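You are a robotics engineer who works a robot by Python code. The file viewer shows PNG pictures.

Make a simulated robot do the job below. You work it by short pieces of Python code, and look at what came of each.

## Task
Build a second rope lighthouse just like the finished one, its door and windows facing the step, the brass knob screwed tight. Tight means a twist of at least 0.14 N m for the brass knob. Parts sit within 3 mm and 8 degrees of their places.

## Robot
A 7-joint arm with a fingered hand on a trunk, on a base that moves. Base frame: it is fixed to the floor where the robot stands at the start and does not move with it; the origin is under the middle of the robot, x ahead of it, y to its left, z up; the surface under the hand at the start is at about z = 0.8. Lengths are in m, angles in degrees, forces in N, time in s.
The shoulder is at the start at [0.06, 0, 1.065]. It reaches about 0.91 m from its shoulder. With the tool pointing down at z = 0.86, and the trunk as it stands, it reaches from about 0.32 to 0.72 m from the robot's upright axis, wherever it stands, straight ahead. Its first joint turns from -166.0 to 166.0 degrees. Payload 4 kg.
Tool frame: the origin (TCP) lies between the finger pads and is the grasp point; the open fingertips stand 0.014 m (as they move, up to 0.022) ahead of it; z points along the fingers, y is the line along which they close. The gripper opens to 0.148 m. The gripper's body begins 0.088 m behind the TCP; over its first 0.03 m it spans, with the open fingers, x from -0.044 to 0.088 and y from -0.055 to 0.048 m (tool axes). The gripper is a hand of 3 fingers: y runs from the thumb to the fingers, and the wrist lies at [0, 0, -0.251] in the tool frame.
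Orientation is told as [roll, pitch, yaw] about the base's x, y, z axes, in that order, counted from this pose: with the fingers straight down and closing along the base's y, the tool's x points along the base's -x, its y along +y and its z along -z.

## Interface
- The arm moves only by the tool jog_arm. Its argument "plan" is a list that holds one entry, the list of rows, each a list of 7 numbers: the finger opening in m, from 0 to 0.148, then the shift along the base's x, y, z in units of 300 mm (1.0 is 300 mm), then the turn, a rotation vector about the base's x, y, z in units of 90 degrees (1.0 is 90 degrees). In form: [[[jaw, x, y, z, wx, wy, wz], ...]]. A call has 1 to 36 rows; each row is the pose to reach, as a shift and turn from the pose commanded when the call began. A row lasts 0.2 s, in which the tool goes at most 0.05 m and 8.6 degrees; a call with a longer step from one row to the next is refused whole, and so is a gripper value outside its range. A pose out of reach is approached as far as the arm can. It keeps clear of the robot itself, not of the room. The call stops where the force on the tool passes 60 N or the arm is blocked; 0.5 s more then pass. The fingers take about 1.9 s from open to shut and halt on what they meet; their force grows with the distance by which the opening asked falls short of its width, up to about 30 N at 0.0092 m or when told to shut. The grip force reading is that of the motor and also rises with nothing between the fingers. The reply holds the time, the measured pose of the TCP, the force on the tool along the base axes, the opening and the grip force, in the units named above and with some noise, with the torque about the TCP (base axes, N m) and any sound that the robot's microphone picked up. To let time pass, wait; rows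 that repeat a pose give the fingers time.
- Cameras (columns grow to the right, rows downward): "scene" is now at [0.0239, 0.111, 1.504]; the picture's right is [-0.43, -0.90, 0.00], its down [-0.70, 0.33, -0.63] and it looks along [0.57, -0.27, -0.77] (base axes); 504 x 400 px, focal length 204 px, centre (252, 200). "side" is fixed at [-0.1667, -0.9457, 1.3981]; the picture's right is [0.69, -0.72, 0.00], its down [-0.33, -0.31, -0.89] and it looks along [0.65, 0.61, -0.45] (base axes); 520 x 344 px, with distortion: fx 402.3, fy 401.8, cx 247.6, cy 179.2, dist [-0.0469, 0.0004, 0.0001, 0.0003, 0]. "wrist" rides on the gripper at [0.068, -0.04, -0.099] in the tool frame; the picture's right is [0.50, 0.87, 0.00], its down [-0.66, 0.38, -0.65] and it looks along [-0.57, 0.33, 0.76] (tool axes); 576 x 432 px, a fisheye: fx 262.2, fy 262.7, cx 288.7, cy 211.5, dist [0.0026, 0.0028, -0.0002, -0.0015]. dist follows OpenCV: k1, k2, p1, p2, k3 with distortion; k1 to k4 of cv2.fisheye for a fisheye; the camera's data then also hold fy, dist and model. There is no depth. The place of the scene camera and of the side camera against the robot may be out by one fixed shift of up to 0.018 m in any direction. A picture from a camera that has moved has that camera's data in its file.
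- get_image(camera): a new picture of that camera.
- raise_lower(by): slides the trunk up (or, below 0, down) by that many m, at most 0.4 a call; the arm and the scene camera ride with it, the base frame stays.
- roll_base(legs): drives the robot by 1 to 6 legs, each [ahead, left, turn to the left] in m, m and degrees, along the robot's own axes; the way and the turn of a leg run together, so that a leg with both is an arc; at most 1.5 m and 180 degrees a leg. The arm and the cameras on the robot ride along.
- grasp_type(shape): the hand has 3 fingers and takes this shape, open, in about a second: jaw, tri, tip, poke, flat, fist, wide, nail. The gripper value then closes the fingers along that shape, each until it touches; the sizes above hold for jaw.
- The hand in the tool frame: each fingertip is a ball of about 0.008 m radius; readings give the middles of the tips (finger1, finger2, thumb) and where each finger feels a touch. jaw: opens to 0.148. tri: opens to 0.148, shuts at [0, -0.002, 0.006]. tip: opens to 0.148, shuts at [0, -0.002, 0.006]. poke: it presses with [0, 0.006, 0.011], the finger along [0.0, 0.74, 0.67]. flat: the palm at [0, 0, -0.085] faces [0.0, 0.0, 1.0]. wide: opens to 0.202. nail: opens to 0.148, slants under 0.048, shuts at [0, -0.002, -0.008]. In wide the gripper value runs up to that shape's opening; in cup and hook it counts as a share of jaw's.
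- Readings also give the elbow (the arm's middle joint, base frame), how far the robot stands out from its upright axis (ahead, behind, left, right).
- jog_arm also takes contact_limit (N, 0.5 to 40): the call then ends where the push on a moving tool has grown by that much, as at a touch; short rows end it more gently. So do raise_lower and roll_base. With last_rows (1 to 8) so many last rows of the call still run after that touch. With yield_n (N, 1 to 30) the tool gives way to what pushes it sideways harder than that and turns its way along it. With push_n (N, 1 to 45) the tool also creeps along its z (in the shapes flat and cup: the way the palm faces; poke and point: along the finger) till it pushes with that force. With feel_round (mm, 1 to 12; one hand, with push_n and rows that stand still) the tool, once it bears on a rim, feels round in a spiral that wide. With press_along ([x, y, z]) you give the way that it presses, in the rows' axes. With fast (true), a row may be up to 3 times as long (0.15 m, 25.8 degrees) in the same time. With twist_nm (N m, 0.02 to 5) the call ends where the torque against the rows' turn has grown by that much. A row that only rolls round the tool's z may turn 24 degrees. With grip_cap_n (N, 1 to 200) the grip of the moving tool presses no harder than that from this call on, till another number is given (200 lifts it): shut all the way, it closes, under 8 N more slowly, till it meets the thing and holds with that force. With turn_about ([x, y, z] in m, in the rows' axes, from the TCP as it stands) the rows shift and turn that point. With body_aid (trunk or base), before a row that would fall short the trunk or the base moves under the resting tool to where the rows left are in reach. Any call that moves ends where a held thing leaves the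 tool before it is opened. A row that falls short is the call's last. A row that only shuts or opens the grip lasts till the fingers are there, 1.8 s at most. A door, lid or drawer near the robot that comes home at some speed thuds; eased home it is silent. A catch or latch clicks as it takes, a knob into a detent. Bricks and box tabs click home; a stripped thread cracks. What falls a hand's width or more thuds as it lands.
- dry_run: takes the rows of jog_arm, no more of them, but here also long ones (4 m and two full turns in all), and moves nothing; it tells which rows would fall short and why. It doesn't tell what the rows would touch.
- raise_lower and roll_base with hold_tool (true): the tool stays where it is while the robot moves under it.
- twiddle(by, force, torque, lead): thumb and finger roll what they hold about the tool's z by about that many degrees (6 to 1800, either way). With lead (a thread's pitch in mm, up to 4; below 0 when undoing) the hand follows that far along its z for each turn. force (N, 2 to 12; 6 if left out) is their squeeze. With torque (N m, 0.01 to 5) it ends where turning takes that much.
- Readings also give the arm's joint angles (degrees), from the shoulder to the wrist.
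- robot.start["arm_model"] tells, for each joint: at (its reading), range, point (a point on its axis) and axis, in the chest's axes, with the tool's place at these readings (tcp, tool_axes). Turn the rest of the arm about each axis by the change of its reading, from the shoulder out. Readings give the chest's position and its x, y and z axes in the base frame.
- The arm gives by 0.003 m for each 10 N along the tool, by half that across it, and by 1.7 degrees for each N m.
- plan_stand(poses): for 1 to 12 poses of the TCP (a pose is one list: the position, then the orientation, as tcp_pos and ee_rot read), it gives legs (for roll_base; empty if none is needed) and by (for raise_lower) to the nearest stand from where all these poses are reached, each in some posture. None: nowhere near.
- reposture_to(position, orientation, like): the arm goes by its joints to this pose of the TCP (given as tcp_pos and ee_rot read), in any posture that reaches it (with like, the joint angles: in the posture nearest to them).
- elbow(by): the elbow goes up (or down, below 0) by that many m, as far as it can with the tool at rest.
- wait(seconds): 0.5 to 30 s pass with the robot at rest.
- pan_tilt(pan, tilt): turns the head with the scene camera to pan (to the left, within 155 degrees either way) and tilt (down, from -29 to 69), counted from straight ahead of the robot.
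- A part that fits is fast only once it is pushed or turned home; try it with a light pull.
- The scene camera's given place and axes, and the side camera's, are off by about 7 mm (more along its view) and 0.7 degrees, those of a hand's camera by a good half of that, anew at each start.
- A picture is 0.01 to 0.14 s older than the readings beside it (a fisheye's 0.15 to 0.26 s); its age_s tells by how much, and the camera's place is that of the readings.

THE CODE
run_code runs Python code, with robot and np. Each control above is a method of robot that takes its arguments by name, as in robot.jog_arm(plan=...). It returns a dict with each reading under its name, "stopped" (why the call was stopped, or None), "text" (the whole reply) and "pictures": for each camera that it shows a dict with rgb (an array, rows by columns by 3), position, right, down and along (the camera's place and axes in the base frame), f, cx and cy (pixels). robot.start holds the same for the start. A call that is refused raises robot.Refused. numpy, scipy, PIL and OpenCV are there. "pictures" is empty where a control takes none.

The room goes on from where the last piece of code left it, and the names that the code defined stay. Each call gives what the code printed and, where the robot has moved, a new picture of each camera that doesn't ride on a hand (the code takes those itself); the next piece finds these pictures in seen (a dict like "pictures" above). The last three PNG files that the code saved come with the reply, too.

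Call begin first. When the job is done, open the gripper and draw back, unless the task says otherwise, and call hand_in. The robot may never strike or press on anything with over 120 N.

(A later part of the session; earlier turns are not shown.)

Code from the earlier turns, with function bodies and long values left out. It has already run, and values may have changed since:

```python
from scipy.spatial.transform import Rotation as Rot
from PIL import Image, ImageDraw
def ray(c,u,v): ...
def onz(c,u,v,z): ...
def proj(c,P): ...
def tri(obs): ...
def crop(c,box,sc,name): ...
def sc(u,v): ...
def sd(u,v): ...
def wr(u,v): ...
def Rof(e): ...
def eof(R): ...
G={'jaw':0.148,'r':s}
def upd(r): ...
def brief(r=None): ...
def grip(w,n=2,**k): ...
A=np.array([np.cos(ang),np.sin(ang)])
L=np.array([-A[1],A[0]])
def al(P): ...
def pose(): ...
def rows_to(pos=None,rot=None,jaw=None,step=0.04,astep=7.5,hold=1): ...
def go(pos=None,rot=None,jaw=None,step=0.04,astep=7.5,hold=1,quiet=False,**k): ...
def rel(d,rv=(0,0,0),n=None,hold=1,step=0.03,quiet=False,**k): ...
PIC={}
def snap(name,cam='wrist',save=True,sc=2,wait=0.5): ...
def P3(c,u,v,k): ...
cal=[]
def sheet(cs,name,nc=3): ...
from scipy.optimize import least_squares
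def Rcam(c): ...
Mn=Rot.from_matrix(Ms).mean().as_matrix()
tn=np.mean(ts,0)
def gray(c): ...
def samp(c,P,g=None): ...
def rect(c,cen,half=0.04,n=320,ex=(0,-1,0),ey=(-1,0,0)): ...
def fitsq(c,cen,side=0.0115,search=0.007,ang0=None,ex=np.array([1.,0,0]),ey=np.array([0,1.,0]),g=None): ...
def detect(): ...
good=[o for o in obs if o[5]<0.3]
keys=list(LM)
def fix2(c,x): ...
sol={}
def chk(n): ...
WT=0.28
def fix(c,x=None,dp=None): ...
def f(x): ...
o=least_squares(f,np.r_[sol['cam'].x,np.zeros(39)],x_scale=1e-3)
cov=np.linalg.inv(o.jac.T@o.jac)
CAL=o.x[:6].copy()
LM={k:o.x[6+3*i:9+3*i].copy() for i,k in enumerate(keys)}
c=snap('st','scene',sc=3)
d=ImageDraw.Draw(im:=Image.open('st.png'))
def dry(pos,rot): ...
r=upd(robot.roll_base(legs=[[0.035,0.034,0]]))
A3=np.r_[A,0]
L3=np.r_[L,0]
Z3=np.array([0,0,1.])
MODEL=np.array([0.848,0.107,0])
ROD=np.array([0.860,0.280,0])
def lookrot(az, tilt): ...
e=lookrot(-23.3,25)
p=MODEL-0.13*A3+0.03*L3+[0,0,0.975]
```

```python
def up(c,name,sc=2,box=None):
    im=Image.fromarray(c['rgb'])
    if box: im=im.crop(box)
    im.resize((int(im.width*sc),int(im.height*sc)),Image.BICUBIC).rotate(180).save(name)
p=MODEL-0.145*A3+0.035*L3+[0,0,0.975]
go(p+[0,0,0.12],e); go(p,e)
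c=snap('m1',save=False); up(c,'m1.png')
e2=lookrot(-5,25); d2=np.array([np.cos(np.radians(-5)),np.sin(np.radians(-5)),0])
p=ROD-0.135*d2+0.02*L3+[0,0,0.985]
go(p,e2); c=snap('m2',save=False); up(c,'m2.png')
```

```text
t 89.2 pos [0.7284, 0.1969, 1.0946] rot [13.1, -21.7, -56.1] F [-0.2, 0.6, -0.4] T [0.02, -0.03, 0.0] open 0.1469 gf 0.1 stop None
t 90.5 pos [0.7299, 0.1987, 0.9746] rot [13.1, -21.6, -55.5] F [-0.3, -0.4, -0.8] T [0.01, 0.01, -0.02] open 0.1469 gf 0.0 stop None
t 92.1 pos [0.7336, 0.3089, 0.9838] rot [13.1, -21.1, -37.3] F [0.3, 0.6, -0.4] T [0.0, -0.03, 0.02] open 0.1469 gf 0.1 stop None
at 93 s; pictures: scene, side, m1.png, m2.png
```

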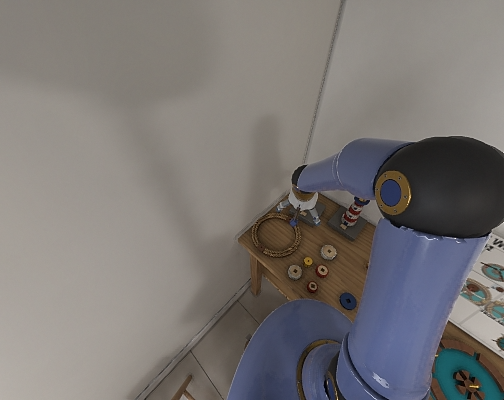

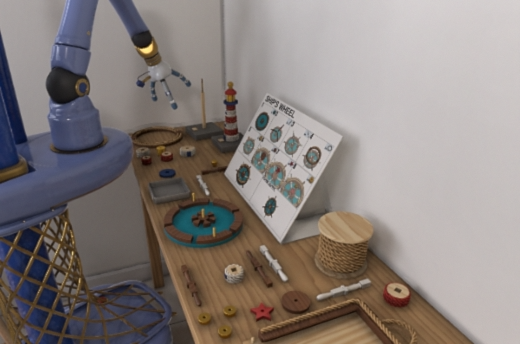

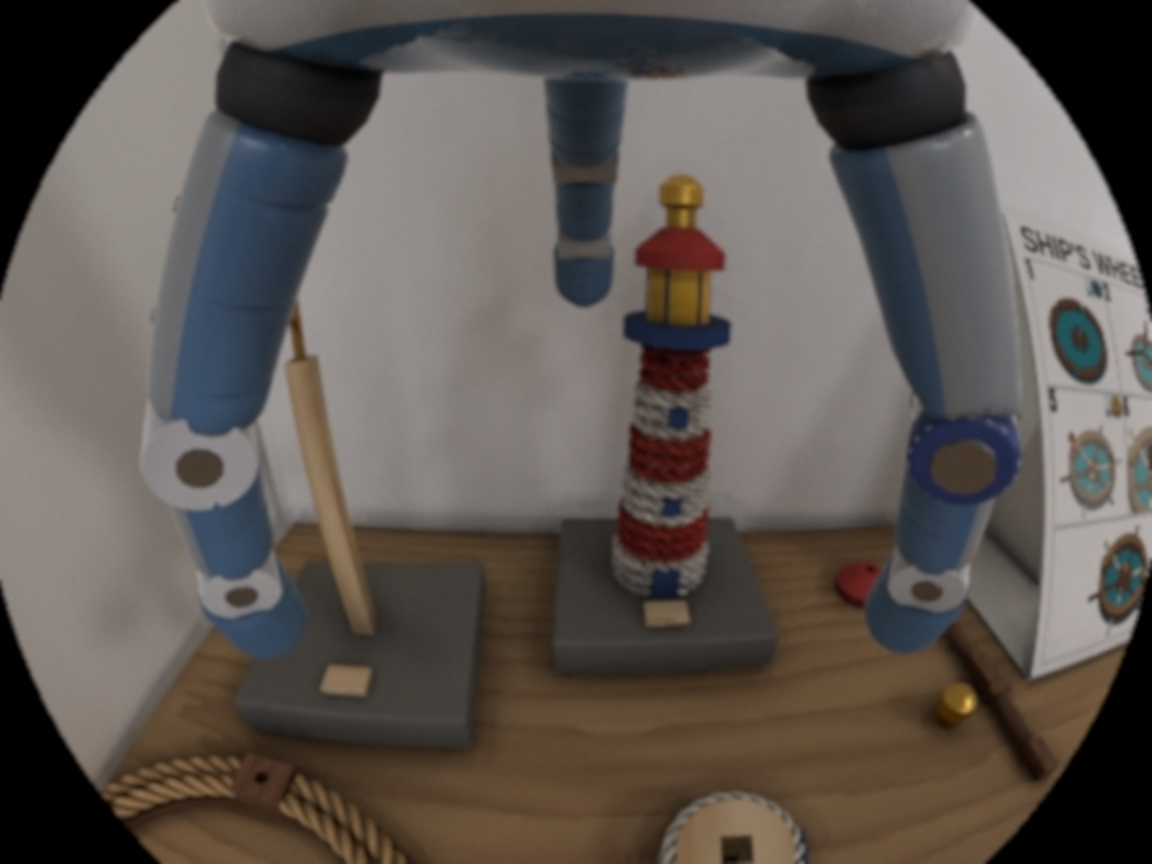

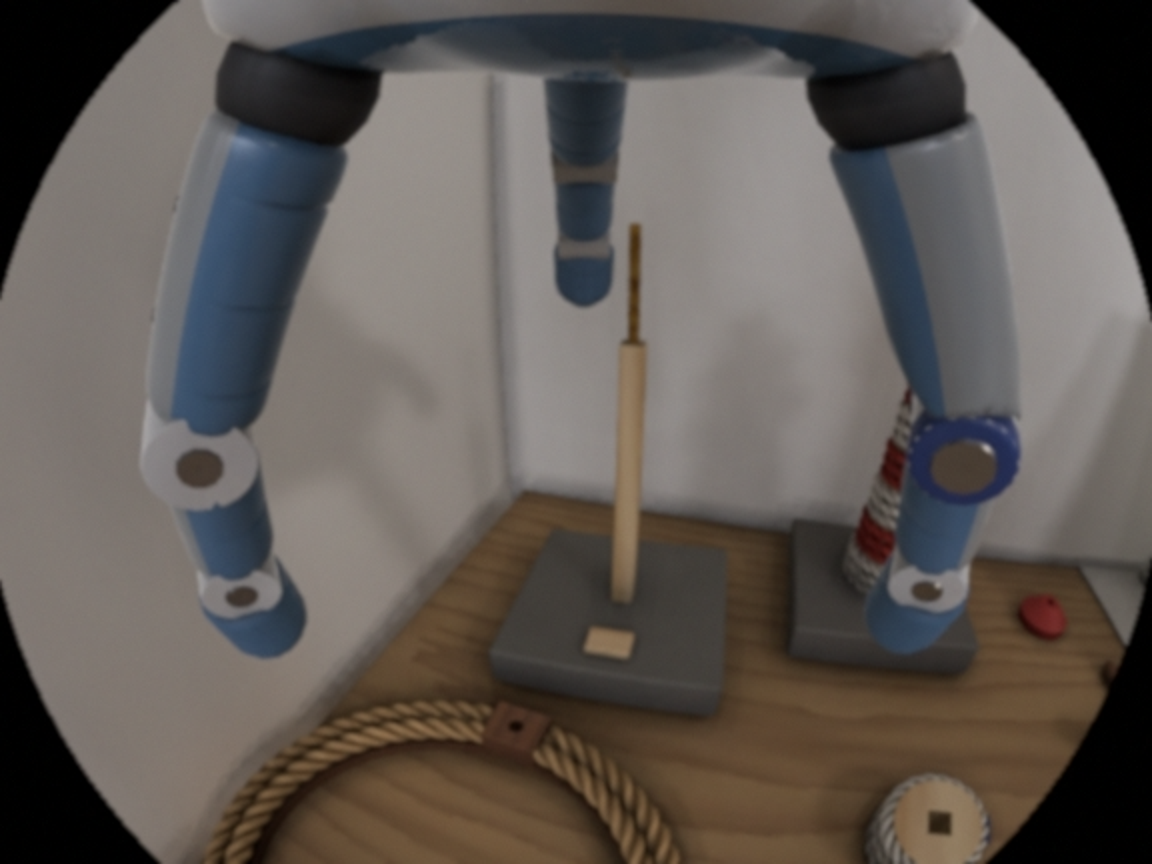

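```python
go([0.75,0.29,1.10],[0,0,-45])
rv=[]
for i,(yw,z,back) in enumerate([(-45,1.06,0.0),(-90,1.06,0.0),(-130,1.07,0.0),(-5,1.06,0.0),(30,1.07,0.0)]):
    dv=np.array([np.cos(np.radians(yw+30)),np.sin(np.radians(yw+30)),0])
    if i==0: go(ROD+[0,0,1.075],[0,0,yw])
    go(ROD-back*dv+[0,0,1.075],[0,0,yw],quiet=True)
    print(G['r']['tcp_pos'],G['r']['joint angles'])
    rv.append(snap('r%d'%i,save=False))
sheet([c['rgb'][::-1,::-1] for c in rv],'s1.png')
```

```text
t 93.9 pos [0.7513, 0.2885, 1.0989] rot [-0.3, -0.4, -44.9] F [0.4, 0.3, 0.5] T [0.0, 0.01, -0.01] open 0.1469 gf 0.1 stop None
t 95.2 pos [0.8602, 0.2802, 1.0784] rot [0.3, 0.0, -45.3] F [0.1, -0.3, -0.5] T [0.02, 0.02, -0.01] open 0.1469 gf 0.1 stop None
[0.8588, 0.2786, 1.0746] [-5.9, 48.7, 16.4, 49.3, -12.2, 83.2, -26.9]
[0.8577, 0.2817, 1.0742] [-9.7, 48.7, 8.0, 48.4, -5.8, 83.5, 15.8]
[0.8612, 0.2812, 1.0753] [-13.0, 48.7, 0.4, 47.9, -0.7, 83.5, 53.4]
[0.8589, 0.2804, 1.0753] [-3.8, 49.3, 21.9, 49.3, -16.6, 83.6, -64.7]
[0.8611, 0.2799, 1.0729] [-1.6, 50.7, 27.6, 48.3, -21.1, 84.9, -98.2]
at 107 s; pictures: scene, side, s1.png
```

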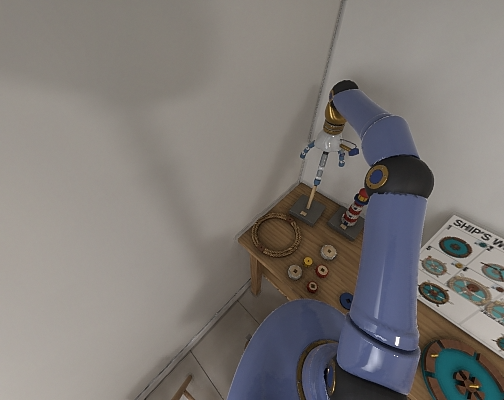

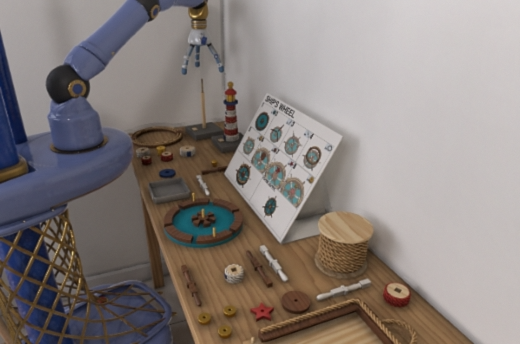

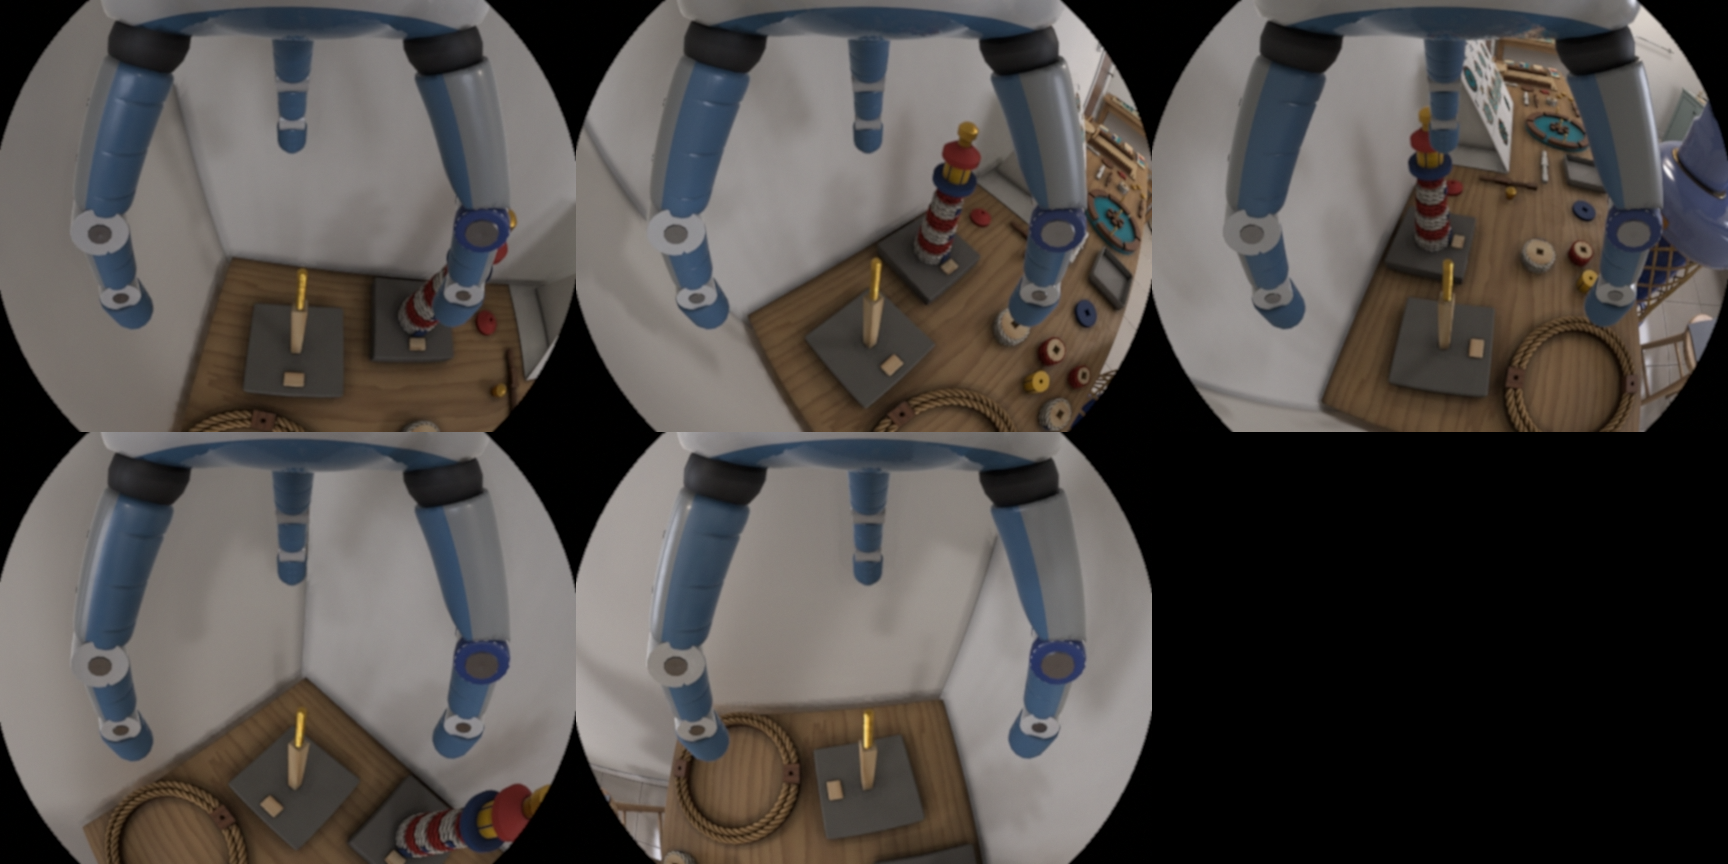

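```python
def zoom(c,box,sc):
    im=Image.fromarray(c['rgb']).crop(box); return np.array(im.resize((im.width*sc,im.height*sc),Image.BICUBIC))
def gam(a,g=0.75): return (255*(a/255.)**g).astype(np.uint8)
Image.fromarray(gam(np.hstack([zoom(c,(255,65,303,185),7) for c in rv]))).save('s1.png')
Image.fromarray(gam(np.hstack([zoom(PIC['m2'],(230,90,290,330),5)[::-1,::-1],zoom(PIC['m1'],(195,110,295,350),5)[::-1,::-1]]))).save('s2.png')
```

```text
at 107 s; pictures: s1.png, s2.png
```

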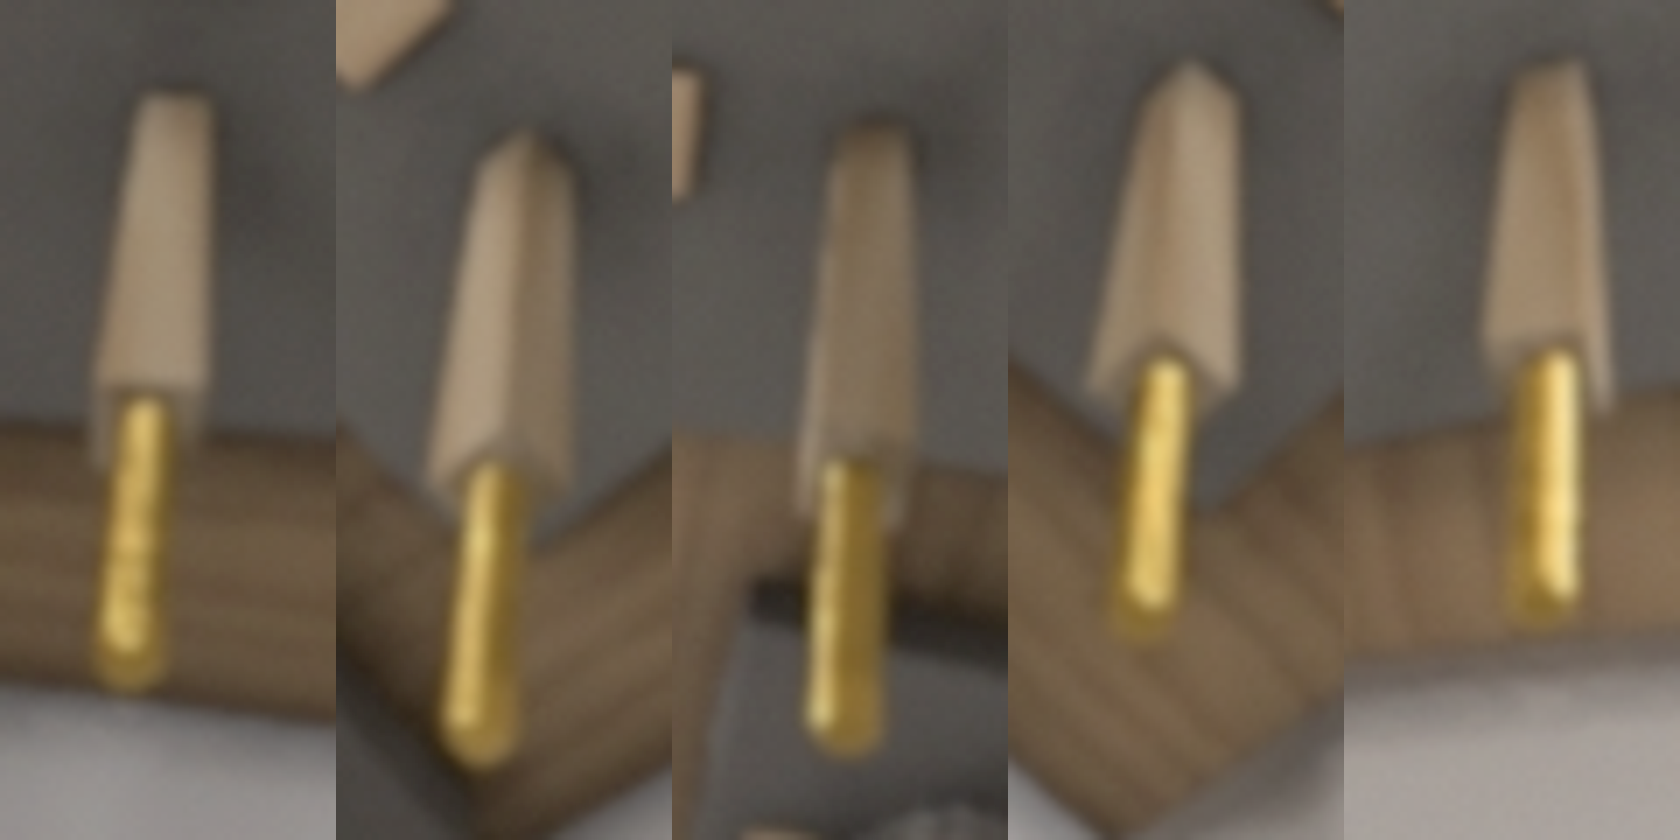

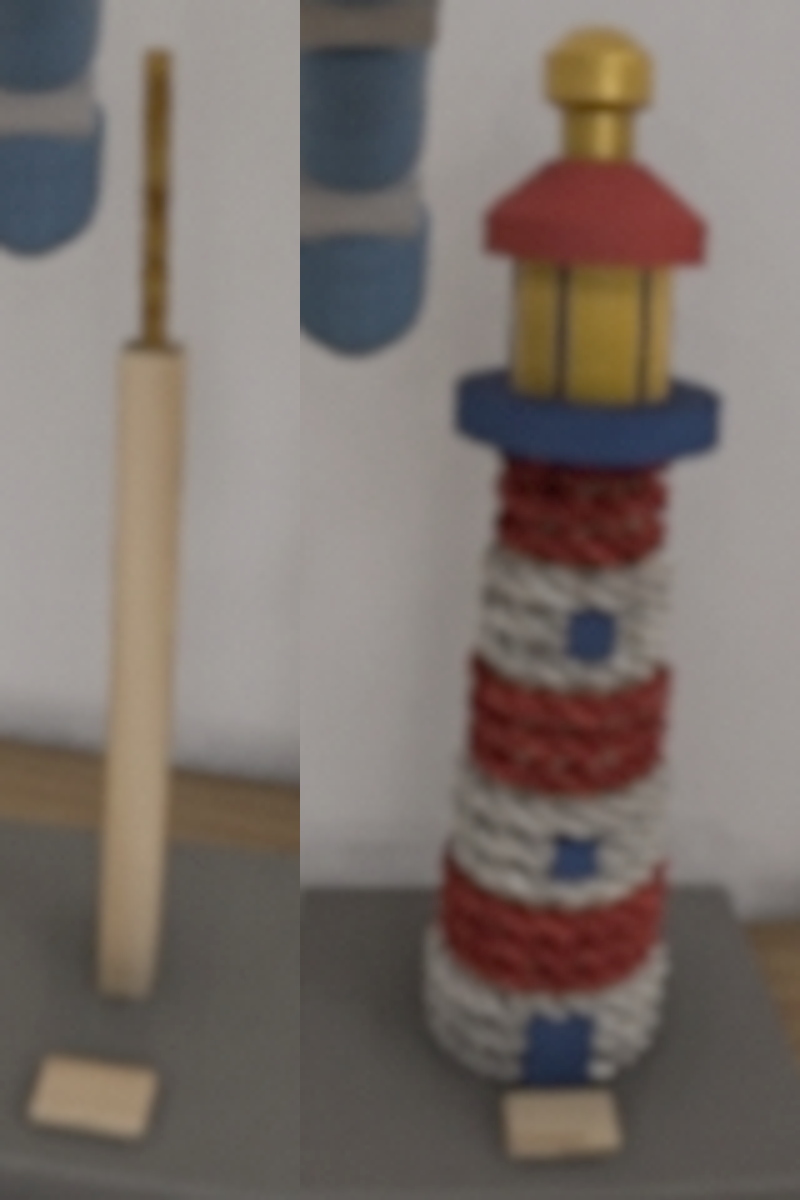

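```python
rvf=[fix(c) for c in rv]; m2=fix(PIC['m2']); m1=fix(PIC['m1'])
def zz(i,u,v): return (rvf[i],255+(u-336*i)/7-.5,65+v/7-.5)
tip,e=tri([zz(0,129,655),zz(1,481,735),zz(2,847,722),zz(3,1144,607),zz(4,1545,592),(m2,290-158/5-.5,330-50/5-.5)]);print(tip,e)
sh,e=tri([zz(0,146,425),zz(1,500,492),zz(2,854,487),zz(3,1163,385),zz(4,1549,378),(m2,290-155/5-.5,330-347/5-.5)]);print(sh,e)
ims=[gam(rect(c,[sh[0],sh[1],0.825],0.1,500)) for c in rvf+[m2]]
sheet(ims,'s1.png')
```

```text
[0.8568 0.274  1.0337] [array([0.2, 0.8]), array([-0.5,  0.1]), array([-1. ,  2.1]), array([0.3, 1.5]), array([0.5, 0.6]), array([ 0.3, -1.7])]
[0.8569 0.2738 0.9804] [array([0.2, 0.5]), array([-0.5, -0. ]), array([-0.2,  0.2]), array([0.1, 0.8]), array([ 0.2, -0.6]), array([ 0.3, -0.3])]
at 107 s; pictures: s1.png
```

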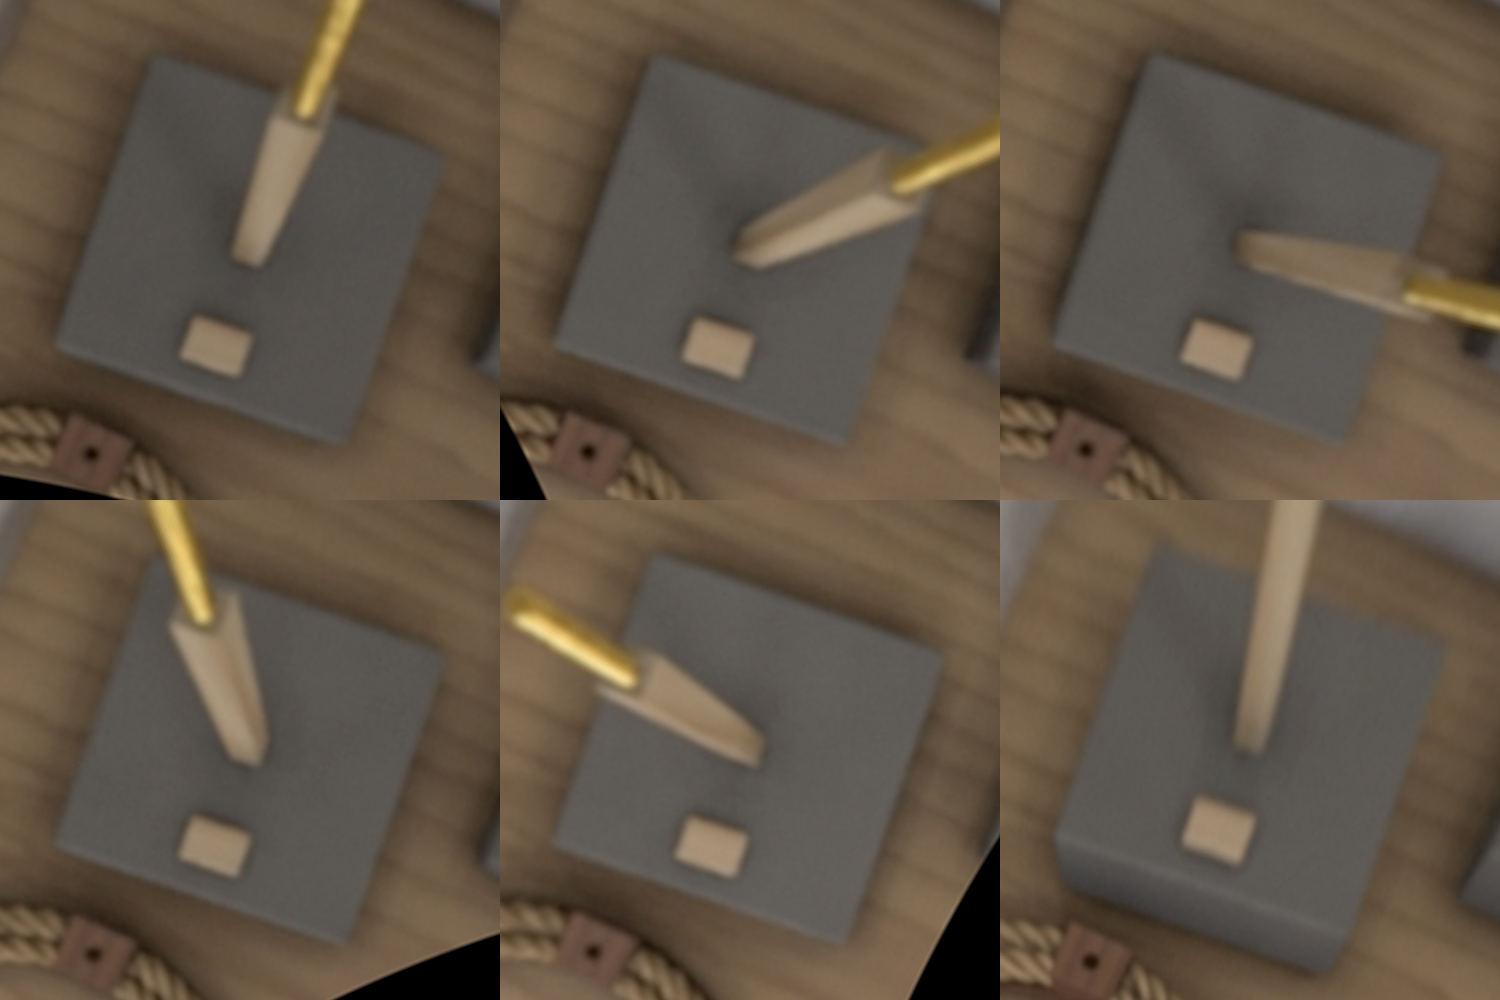

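```python
SA=-19.1
def uv3(a): return np.array([np.cos(np.radians(a)),np.sin(np.radians(a)),0.])
def lin(c): return ((c['rgb']/255.)**2.2@[0.4,0.35,0.25])*255
def fitrect(c,cen,ang,ha,hb,sign=-1,g=None,rng=0.003):
    g=lin(c) if g is None else g
    ea,eb=uv3(ang),uv3(ang+90); cen=np.array(cen,float); w=np.linspace(-rng,rng,61)
    for it in range(3):
        off=[]
        for n,t,hn,ht in((ea,eb,ha,hb),(-ea,eb,ha,hb),(eb,ea,hb,ha),(-eb,ea,hb,ha)):
            P=cen+n*(hn+w)[:,None,None]+t*(np.linspace(-.6,.6,9)*ht)[None,:,None]
            pr=samp(c,P,g).mean(1); d=np.maximum(sign*np.gradient(pr),0); d=np.maximum(d-0.4*d.max(),0)
            off.append(d@w/d.sum())
        cen=cen+ea*(off[0]-off[1])/2+eb*(off[2]-off[3])/2; ha+=(off[0]+off[1])/2; hb+=(off[2]+off[3])/2
    return cen,ha,hb
ZS=0.831
STEP=np.r_[sh[:2],ZS]-0.041*uv3(SA)
for c in rvf+[m2]: print(fitrect(c,STEP,SA,0.008,0.012))
def postedges(c,P,zs,w=0.011):
    g=lin(c); out=[]
    v=np.r_[P[:2]-c['position'][:2],0]; v/=np.linalg.norm(v); t=np.array([-v[1],v[0],0])
    hw=w/2*(abs(t@uv3(SA))+abs(t@uv3(SA+90))); ww=np.linspace(-0.0025,0.0025,51)
    for z in zs:
        for sg in (1,-1):
            b=np.r_[P[:2],z]+sg*t*hw
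            pr=samp(c,b+sg*t*ww[:,None,None]+Z3*np.linspace(-.004,.004,5)[None,:,None],g).mean(1); d=np.maximum(-np.gradient(pr),0); d=np.maximum(d-0.4*d.max(),0)
            out.append((sg,proj(c,b+sg*t*(d@ww)/d.sum())[0]))
    return out
PE=[postedges(c,sh,np.arange(0.88,0.975,0.015)) for c in rvf]
def postres(c,pe,xy,w):
    r=[]
    cs=np.array([xy+(i*uv3(SA)[:2]+j*uv3(SA+90)[:2])*w/2 for i in(1,-1) for j in(1,-1)])
    for sg,uv in pe:
        d=ray(c,*uv)[:2]; d/=np.linalg.norm(d); t=np.array([-d[1],d[0]])
        r.append(np.max(sg*(cs-c['position'][:2])@t))
    return np.array(r)*1000
SO=[proj(c,fitrect(c,STEP,SA,0.008,0.012)[0])[0] for c in rvf]
def f(x):
    r=[]
    for i,c0 in enumerate(rv):
        c=fix(c0,dp=x[6+3*i:9+3*i]); r+=[postres(c,PE[i],x[:2],x[2])/0.3,(proj(c,x[3:6])[0]-SO[i])/0.25]
    return np.r_[np.concatenate(r),x[6:]/0.00045]
o=least_squares(f,np.r_[sh[:2],0.011,STEP,np.zeros(15)],x_scale=1e-3,loss='soft_l1');print(o.x[:6],o.x[6:].reshape(-1,3)*1000,np.sqrt(np.mean(o.fun**2)))
for i in range(5): print(postres(fix(rv[i],dp=o.x[6+3*i:9+3*i]),PE[i],o.x[:2],o.x[2]).round(2))
c=fix(cal[2]); print('hole, linear light',fitsq(c,LM['door'],g=lin(c)))
```

```text
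(array([0.8174, 0.2875, 0.831 ]), np.float64(0.00834101827504757), np.float64(0.011678470950720844))
(array([0.8176, 0.2876, 0.831 ]), np.float64(0.00822347882212253), np.float64(0.011712798266520526))
(array([0.8178, 0.2883, 0.831 ]), np.float64(0.00818627818906007), np.float64(0.011602316590812576))
(array([0.8175, 0.2873, 0.831 ]), np.float64(0.00820010976662508), np.float64(0.01174379456887802))
(array([0.8179, 0.2878, 0.831 ]), np.float64(0.008155064288599164), np.float64(0.011784819741743856))
(array([0.8189, 0.2873, 0.831 ]), np.float64(0.00884243860355373), np.float64(0.011775309741412146))
[0.8573 0.2739 0.0114 0.8176 0.2876 0.8303] [[ 0.1026  0.1819  0.0141]
 [-0.0504  0.1652  0.0051]
 [ 0.08   -0.7077 -0.0187]
 [-0.1251  0.2326  0.032 ]
 [-0.0083 -0.1598 -0.0326]] 0.7786631212587994
[ 0.14 -0.12  0.22  0.1   0.06  0.02  0.09  0.22 -0.02  0.14 -0.07  0.07 -0.01 -0.16]
[-0.04  0.03  0.01  0.05  0.13  0.1   0.08  0.16  0.2   0.26  0.23  0.19  0.15  0.06]
[-0.38 -0.73 -0.36 -0.74 -0.54 -0.49 -0.6  -0.59 -0.53 -0.54 -0.37 -0.34 -0.1  -0.45]
[ 0.29  0.22  0.22 -0.03  0.2   0.09  0.16  0.13  0.12  0.14  0.1   0.24  0.01  0.09]
[-0.1  -0.21 -0.21 -0.13 -0.12 -0.02 -0.01 -0.06  0.07 -0.04 -0.14 -0.07 -0.12  0.06]
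hole, linear light (array([0.6748, 0.1571, 0.8237]), np.float64(59.60290474707202), np.float64(0.013117856125276467), 0.04407210320482038, np.float64(21.42770978092119))
at 107 s; pictures: none, as the robot has not moved
```

```python
POST=np.array([0.8573,0.2739,0]); STEP=np.array([0.8176,0.2876,0.8303])
go([0.78,0.24,1.10],[0,0,30],jaw=0.085)
go([0.675,0.157,1.0],[0,0,30])
go([0.675,0.157,0.87],[0,0,30])
c=fix(snap('p',save=False)); print(fitsq(c,LM['door'],side=0.0125),c['T'][0])
up(c,'p.png')
Image.fromarray(gam(rect(c,LM['door'],0.05,600))).save('s1.png')
```

```text
t 108.3 pos [0.7807, 0.2399, 1.1015] rot [0.0, -0.1, 29.9] F [0.1, -0.4, -0.2] T [0.0, 0.01, 0.03] open 0.0966 gf 6.0 stop None
t 109.8 pos [0.6712, 0.157, 1.0006] rot [0.0, -0.1, 29.9] F [-0.3, 0.5, 0.5] T [0.01, -0.03, 0.0] open 0.0847 gf 0.1 stop None
t 111.2 pos [0.6778, 0.1566, 0.8681] rot [-0.3, 0.4, 30.4] F [0.1, 0.7, 0.0] T [0.03, 0.03, -0.02] open 0.0847 gf 0.0 stop None
(array([0.6746, 0.1572, 0.8237]), np.float64(59.592040577452714), np.float64(0.012344881314279367), 0.06640392601534478, np.float64(29.50618257684112)) [0.6776 0.1561 0.8682]
at 112 s; pictures: scene, side, p.png, s1.png
```

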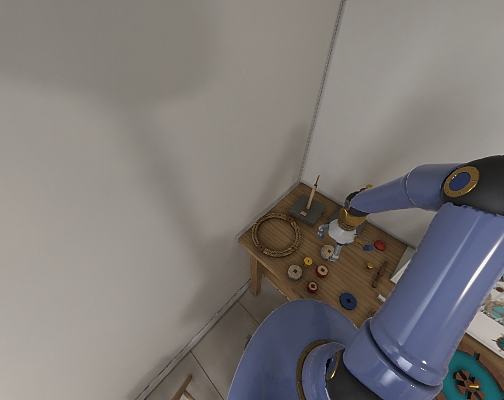

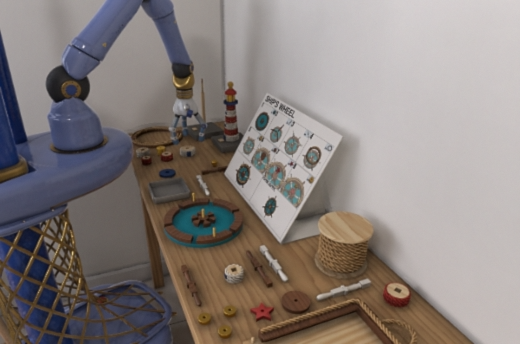

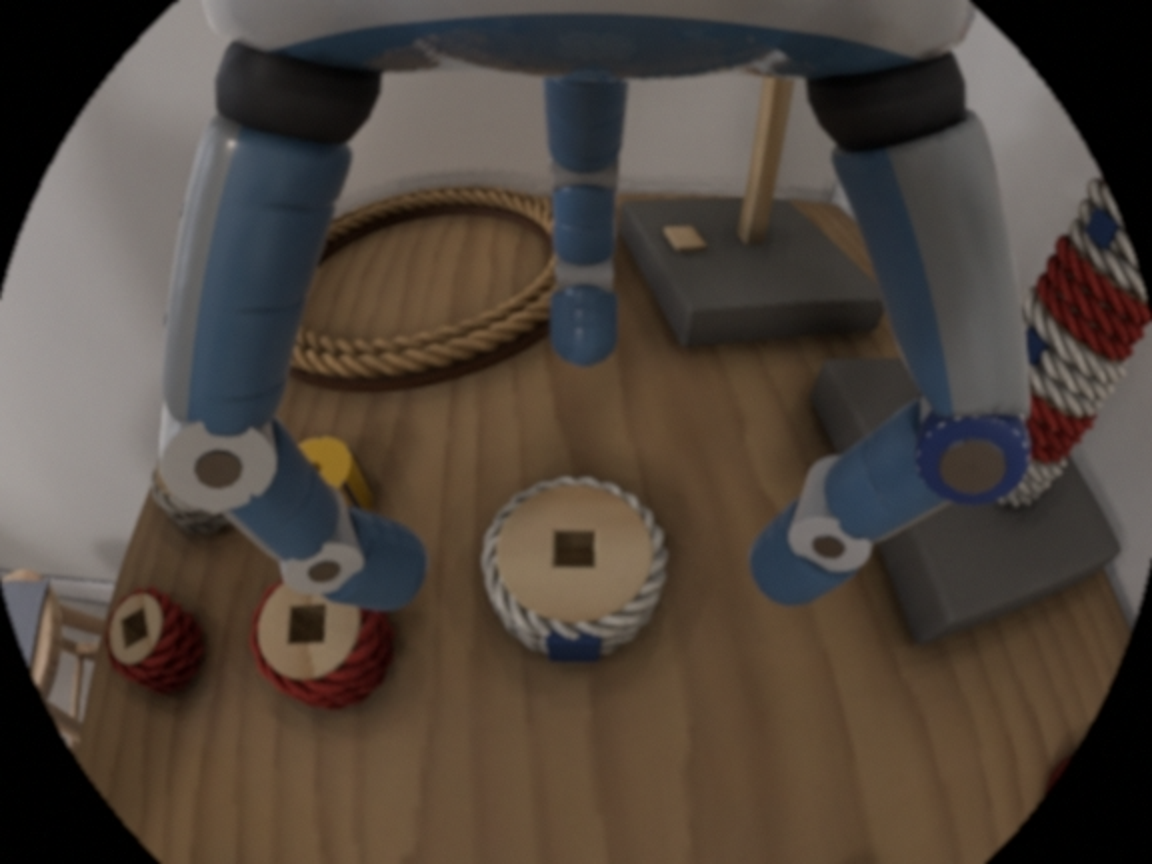

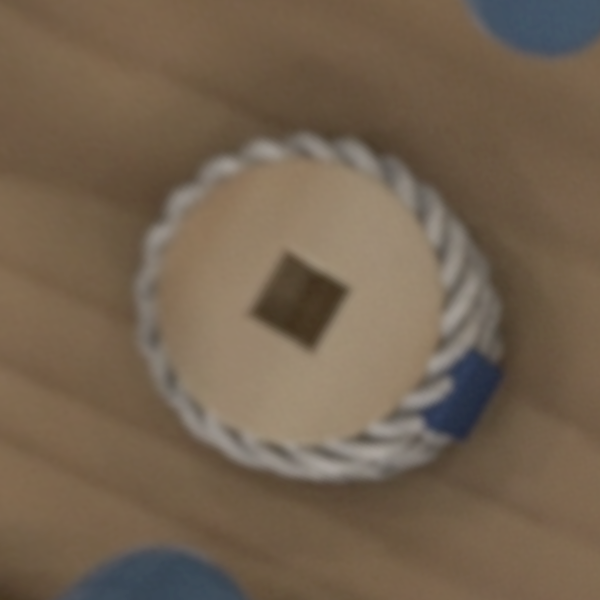

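```python
def level(yaw,Rt):
    return np.degrees(Rot.from_matrix(Rof([0,0,yaw])@Rt.T).as_rotvec())
def look_hole(P,name='p',side=0.0124,search=0.007,ang0=None):
    c=fix(snap(name,save=False)); Q,a,sd,e,sc_=fitsq(c,P,side=side,search=search,ang0=ang0)
    print('hole',Q,'ang %.1f side %.2f err %.2f'%(a,sd*1000,e),'tcp',c['T'][0],eof(c['T'][1]).round(2)); return c,Q,a
Q=fitsq(c,LM['door'],side=0.0125)[0]
d=Q-c['T'][0]; rel([d[0],d[1],0.842-c['T'][0][2]],level(29.6,c['T'][1]),step=0.015)
c,Q,a=look_hole(LM['door'])
d=Q-c['T'][0]; rel([d[0],d[1],0.8215-c['T'][0][2]],level(29.6,c['T'][1]),step=0.01,contact_limit=4)
c,Q,a=look_hole(LM['door']); cpre=c
r=grip(0.035,n=3,grip_cap_n=12); print(r['text'])
c,Q,a=look_hole(LM['door'],'g'); cg=c
up(c,'p.png')
```

```text
t 112.4 pos [0.6741, 0.1573, 0.8428] rot [0.3, 0.0, 29.4] F [0.5, 0.3, -0.9] T [0.0, -0.03, 0.03] open 0.0847 gf 0.0 stop None
hole [0.675  0.1582 0.8237] ang 59.9 side 12.62 err 0.06 tcp [0.6739 0.1576 0.8435] [ 0.27 -0.17 29.36]
t 114.5 pos [0.6745, 0.1592, 0.82] rot [0.0, 0.0, 29.6] F [0.2, -0.4, -0.5] T [0.05, -0.01, -0.02] open 0.0847 gf 0.1 stop None
hole [0.6744 0.1567 0.8237] ang 59.8 side 12.42 err 0.10 tcp [0.6742 0.1575 0.8209] [ 0.02  0.06 29.66]
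clock: 116.6
tcp_pos: [0.6746, 0.1591, 0.82]
ee_rot: [0.0, 0.0, 29.7]
contact_force: [0.4, -0.6, 1.1]
mean force: [0.01, -0.1, 0.22]
wrist_torque: [0.03, 0.01, -0.01]
opening: 0.054
grasp_force: 12.1
shape: jaw
fingertips: [[0.0306, 0.0172, 0.0052], [-0.0303, 0.0174, 0.0048], [0.0004, -0.0327, 0.0047]]
touch: [[0.0254, 0.0148, 0.0049], [-0.025, 0.0154, 0.0047], [0.0, -0.0272, 0.0049]]
joint angles: [12.6, 43.0, 17.2, 117.4, -29.9, 23.8, -91.7]
elbow: [0.527, 0.1008, 1.3547]
joints allow a turn about the tool's z of: [350.0, -110.0]
trunk travel left (down, up): [-0.567, 0.023]
robot x, y, heading: [0.2126, 0.1468, 0.0]
stands out: [0.517, 0.341, 0.342, 0.302]
chest position: [0.2145, 0.1449, 1.1315]
chest axes: [[1.0, 0.0, -0.0001], [0.0, 1.0, -0.0001], [0.0001, 0.0001, 1.0]]
head pan, tilt: [20.0, 49.9]
hole [0.6741 0.1581 0.8237] ang 60.3 side 12.62 err 0.06 tcp [0.6742 0.1575 0.8208] [ 0.02  0.05 29.66]
at 117 s; pictures: scene, side, p.png
```

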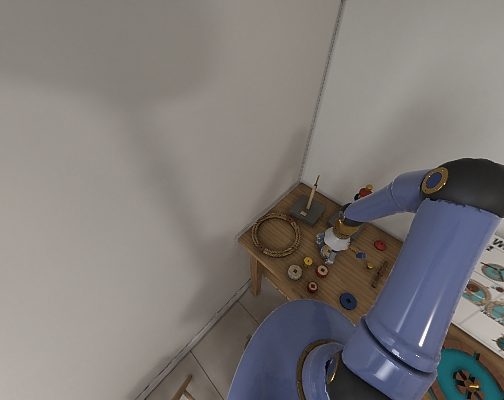

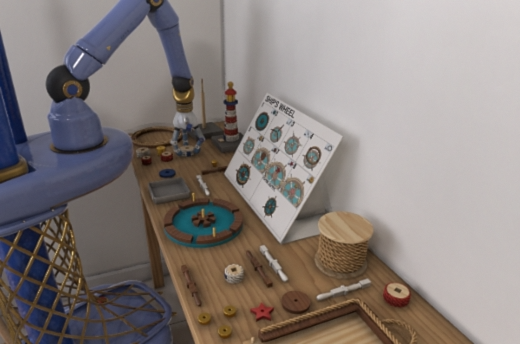

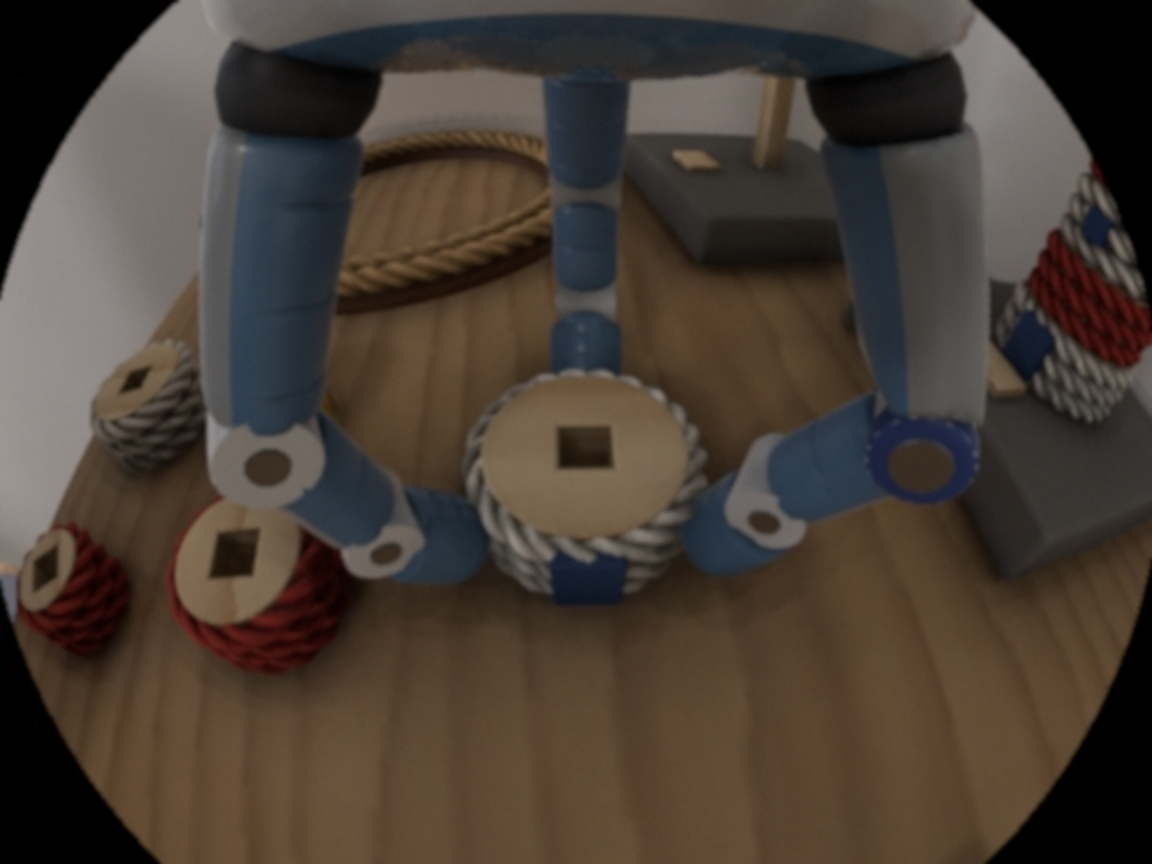

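```python
def inhand(c,zt,side=0.0125,search=0.005):
    pt,Rt=c['T']; Q,a,sd,e,sc_=fitsq(c,pt+Rt@[0,0,zt],side=side,search=search,ex=Rt[:,0],ey=Rt[:,1])
    q=Rt.T@(Q-pt); n=Rt@[np.cos(np.radians(a)),np.sin(np.radians(a)),0]
    return q,np.degrees(np.arctan2(n[1],n[0]))%90,sd,e
def ftc(r=None):
    F=np.array((r or G['r'])['fingertips'])[:,:2]
    M=2*(F[1:]-F[0]); b=(F[1:]**2).sum(1)-(F[0]**2).sum(); cc=np.linalg.solve(M,b); return cc,np.linalg.norm(F[0]-cc)
def align_info(name='i',H=0.024,P=None):
    c0=snap(name,save=False); c=fix(c0)
    dp=STEP-fitrect(c,STEP,SA,0.0082,0.0117)[0]; c=fix(c0,dp=dp)
    q,a,sd,e=inhand(c,G['zt']); pt,Rt=c['T']; top=pt+Rt@q
    ax=Rt@G['axis']; bot=top+ax*H
    da=(SA-a+45)%90-45
    print('step dp',dp[:2]*1000,'q',q*1000,'side %.2f e %.2f'%(sd*1000,e),'| bottom z %.4f'%bot[2],'need',(POST-bot)[:2]*1000,'dyaw %.1f'%da,'tilt',np.degrees(ax[:2]),'F',G['r'].get('mean force'))
    return c,(POST-bot)[:2],da,bot[2],ax
G['zt']=-0.0029; G['axis']=cg['T'][1].T@[0,0,-1.]
print(inhand(cg,G['zt']),ftc())
rel([0,0,0.03],step=0.01)
c=fix(snap('t',save=False)); print(inhand(c,G['zt']),ftc(),G['r']['mean force'])
go([0.675,0.17,1.085],[0,0,0])
go([0.78,0.27,1.085],[0,0,-49.5])
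go([0.857,0.274,1.075],[0,0,-49.5],step=0.02)
c,d,da,zb,ax=align_info(); up(c,'p.png')
```

```text
(array([-0.0003,  0.0006, -0.0029]), np.float64(60.28636972282479), np.float64(0.012627591565935898), 0.05598396744101225) (array([0.0001, 0.0016]), np.float64(0.03427256927851282))
t 118.3 pos [0.676, 0.1594, 0.8515] rot [0.0, 0.0, 29.7] F [-0.6, 0.2, 0.2] T [-0.01, 0.04, -0.01] open 0.054 gf 12.3 stop None
(array([-0.0003,  0.0007, -0.0029]), np.float64(60.42401366598091), np.float64(0.012632551792718381), 0.06048944174537805) (array([0.0001, 0.0016]), np.float64(0.03427256927851282)) [0.06, 0.08, -0.47]
t 120.6 pos [0.6732, 0.1681, 1.0881] rot [0.1, 0.2, 0.0] F [0.2, 0.1, 0.0] T [0.02, -0.01, 0.02] open 0.0539 gf 12.1 stop None
t 122.6 pos [0.7824, 0.2715, 1.0829] rot [0.1, 0.0, -49.4] F [0.1, -0.1, -0.4] T [0.01, 0.0, 0.01] open 0.0535 gf 11.4 stop None
t 123.9 pos [0.856, 0.2736, 1.0754] rot [0.1, 0.1, -49.3] F [0.4, -1.0, -0.2] T [0.01, -0.02, 0.0] open 0.0535 gf 12.4 stop None
step dp [-0.7284  0.1983] q [-0.5135  0.9196 -2.9   ] side 12.40 e 0.09 | bottom z 1.0533 need [ 0.1244 -0.6365] dyaw -0.5 tilt [ 0.0561 -0.0013] F [-0.01, 0.31, 0.09]
at 124 s; pictures: scene, side, p.png
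```

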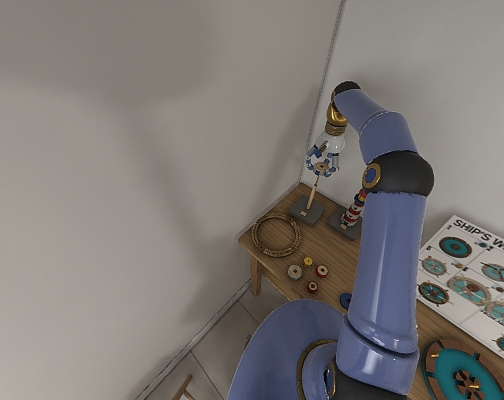

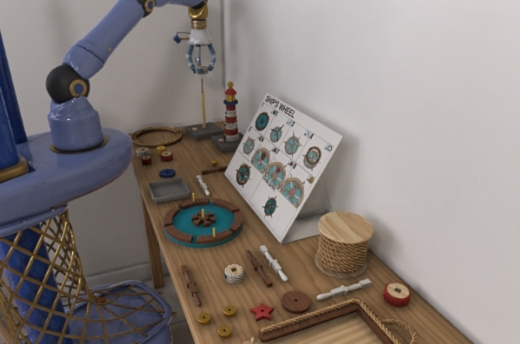

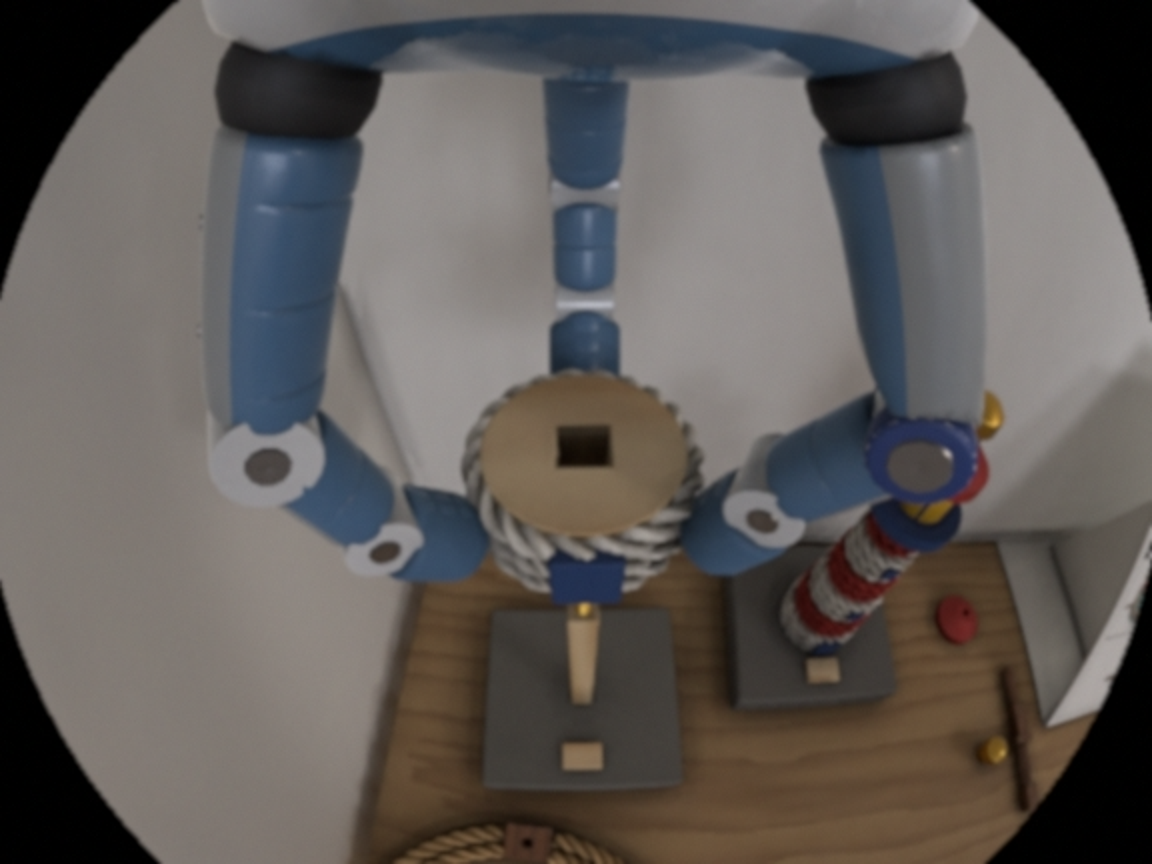

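```python
rel([d[0],d[1],0],[0,0,da],quiet=True)
rel([0,0,0.986-zb],step=0.006,contact_limit=3)
c,d,da,zb,ax=align_info(); up(c,'p.png')
```

```text
t 128.0 pos [0.8584, 0.2731, 1.0074] rot [0.1, 0.0, -49.8] F [0.1, -1.0, -0.3] T [0.02, 0.01, -0.03] open 0.0535 gf 12.3 stop None
step dp [-1.0793  0.2653] q [-0.4431  0.9217 -2.9   ] side 12.50 e 0.51 | bottom z 0.9856 need [-0.8687  0.9507] dyaw 0.5 tilt [0.1291 0.0269] F [0.04, 0.13, -0.64]
at 128 s; pictures: scene, side, p.png
```

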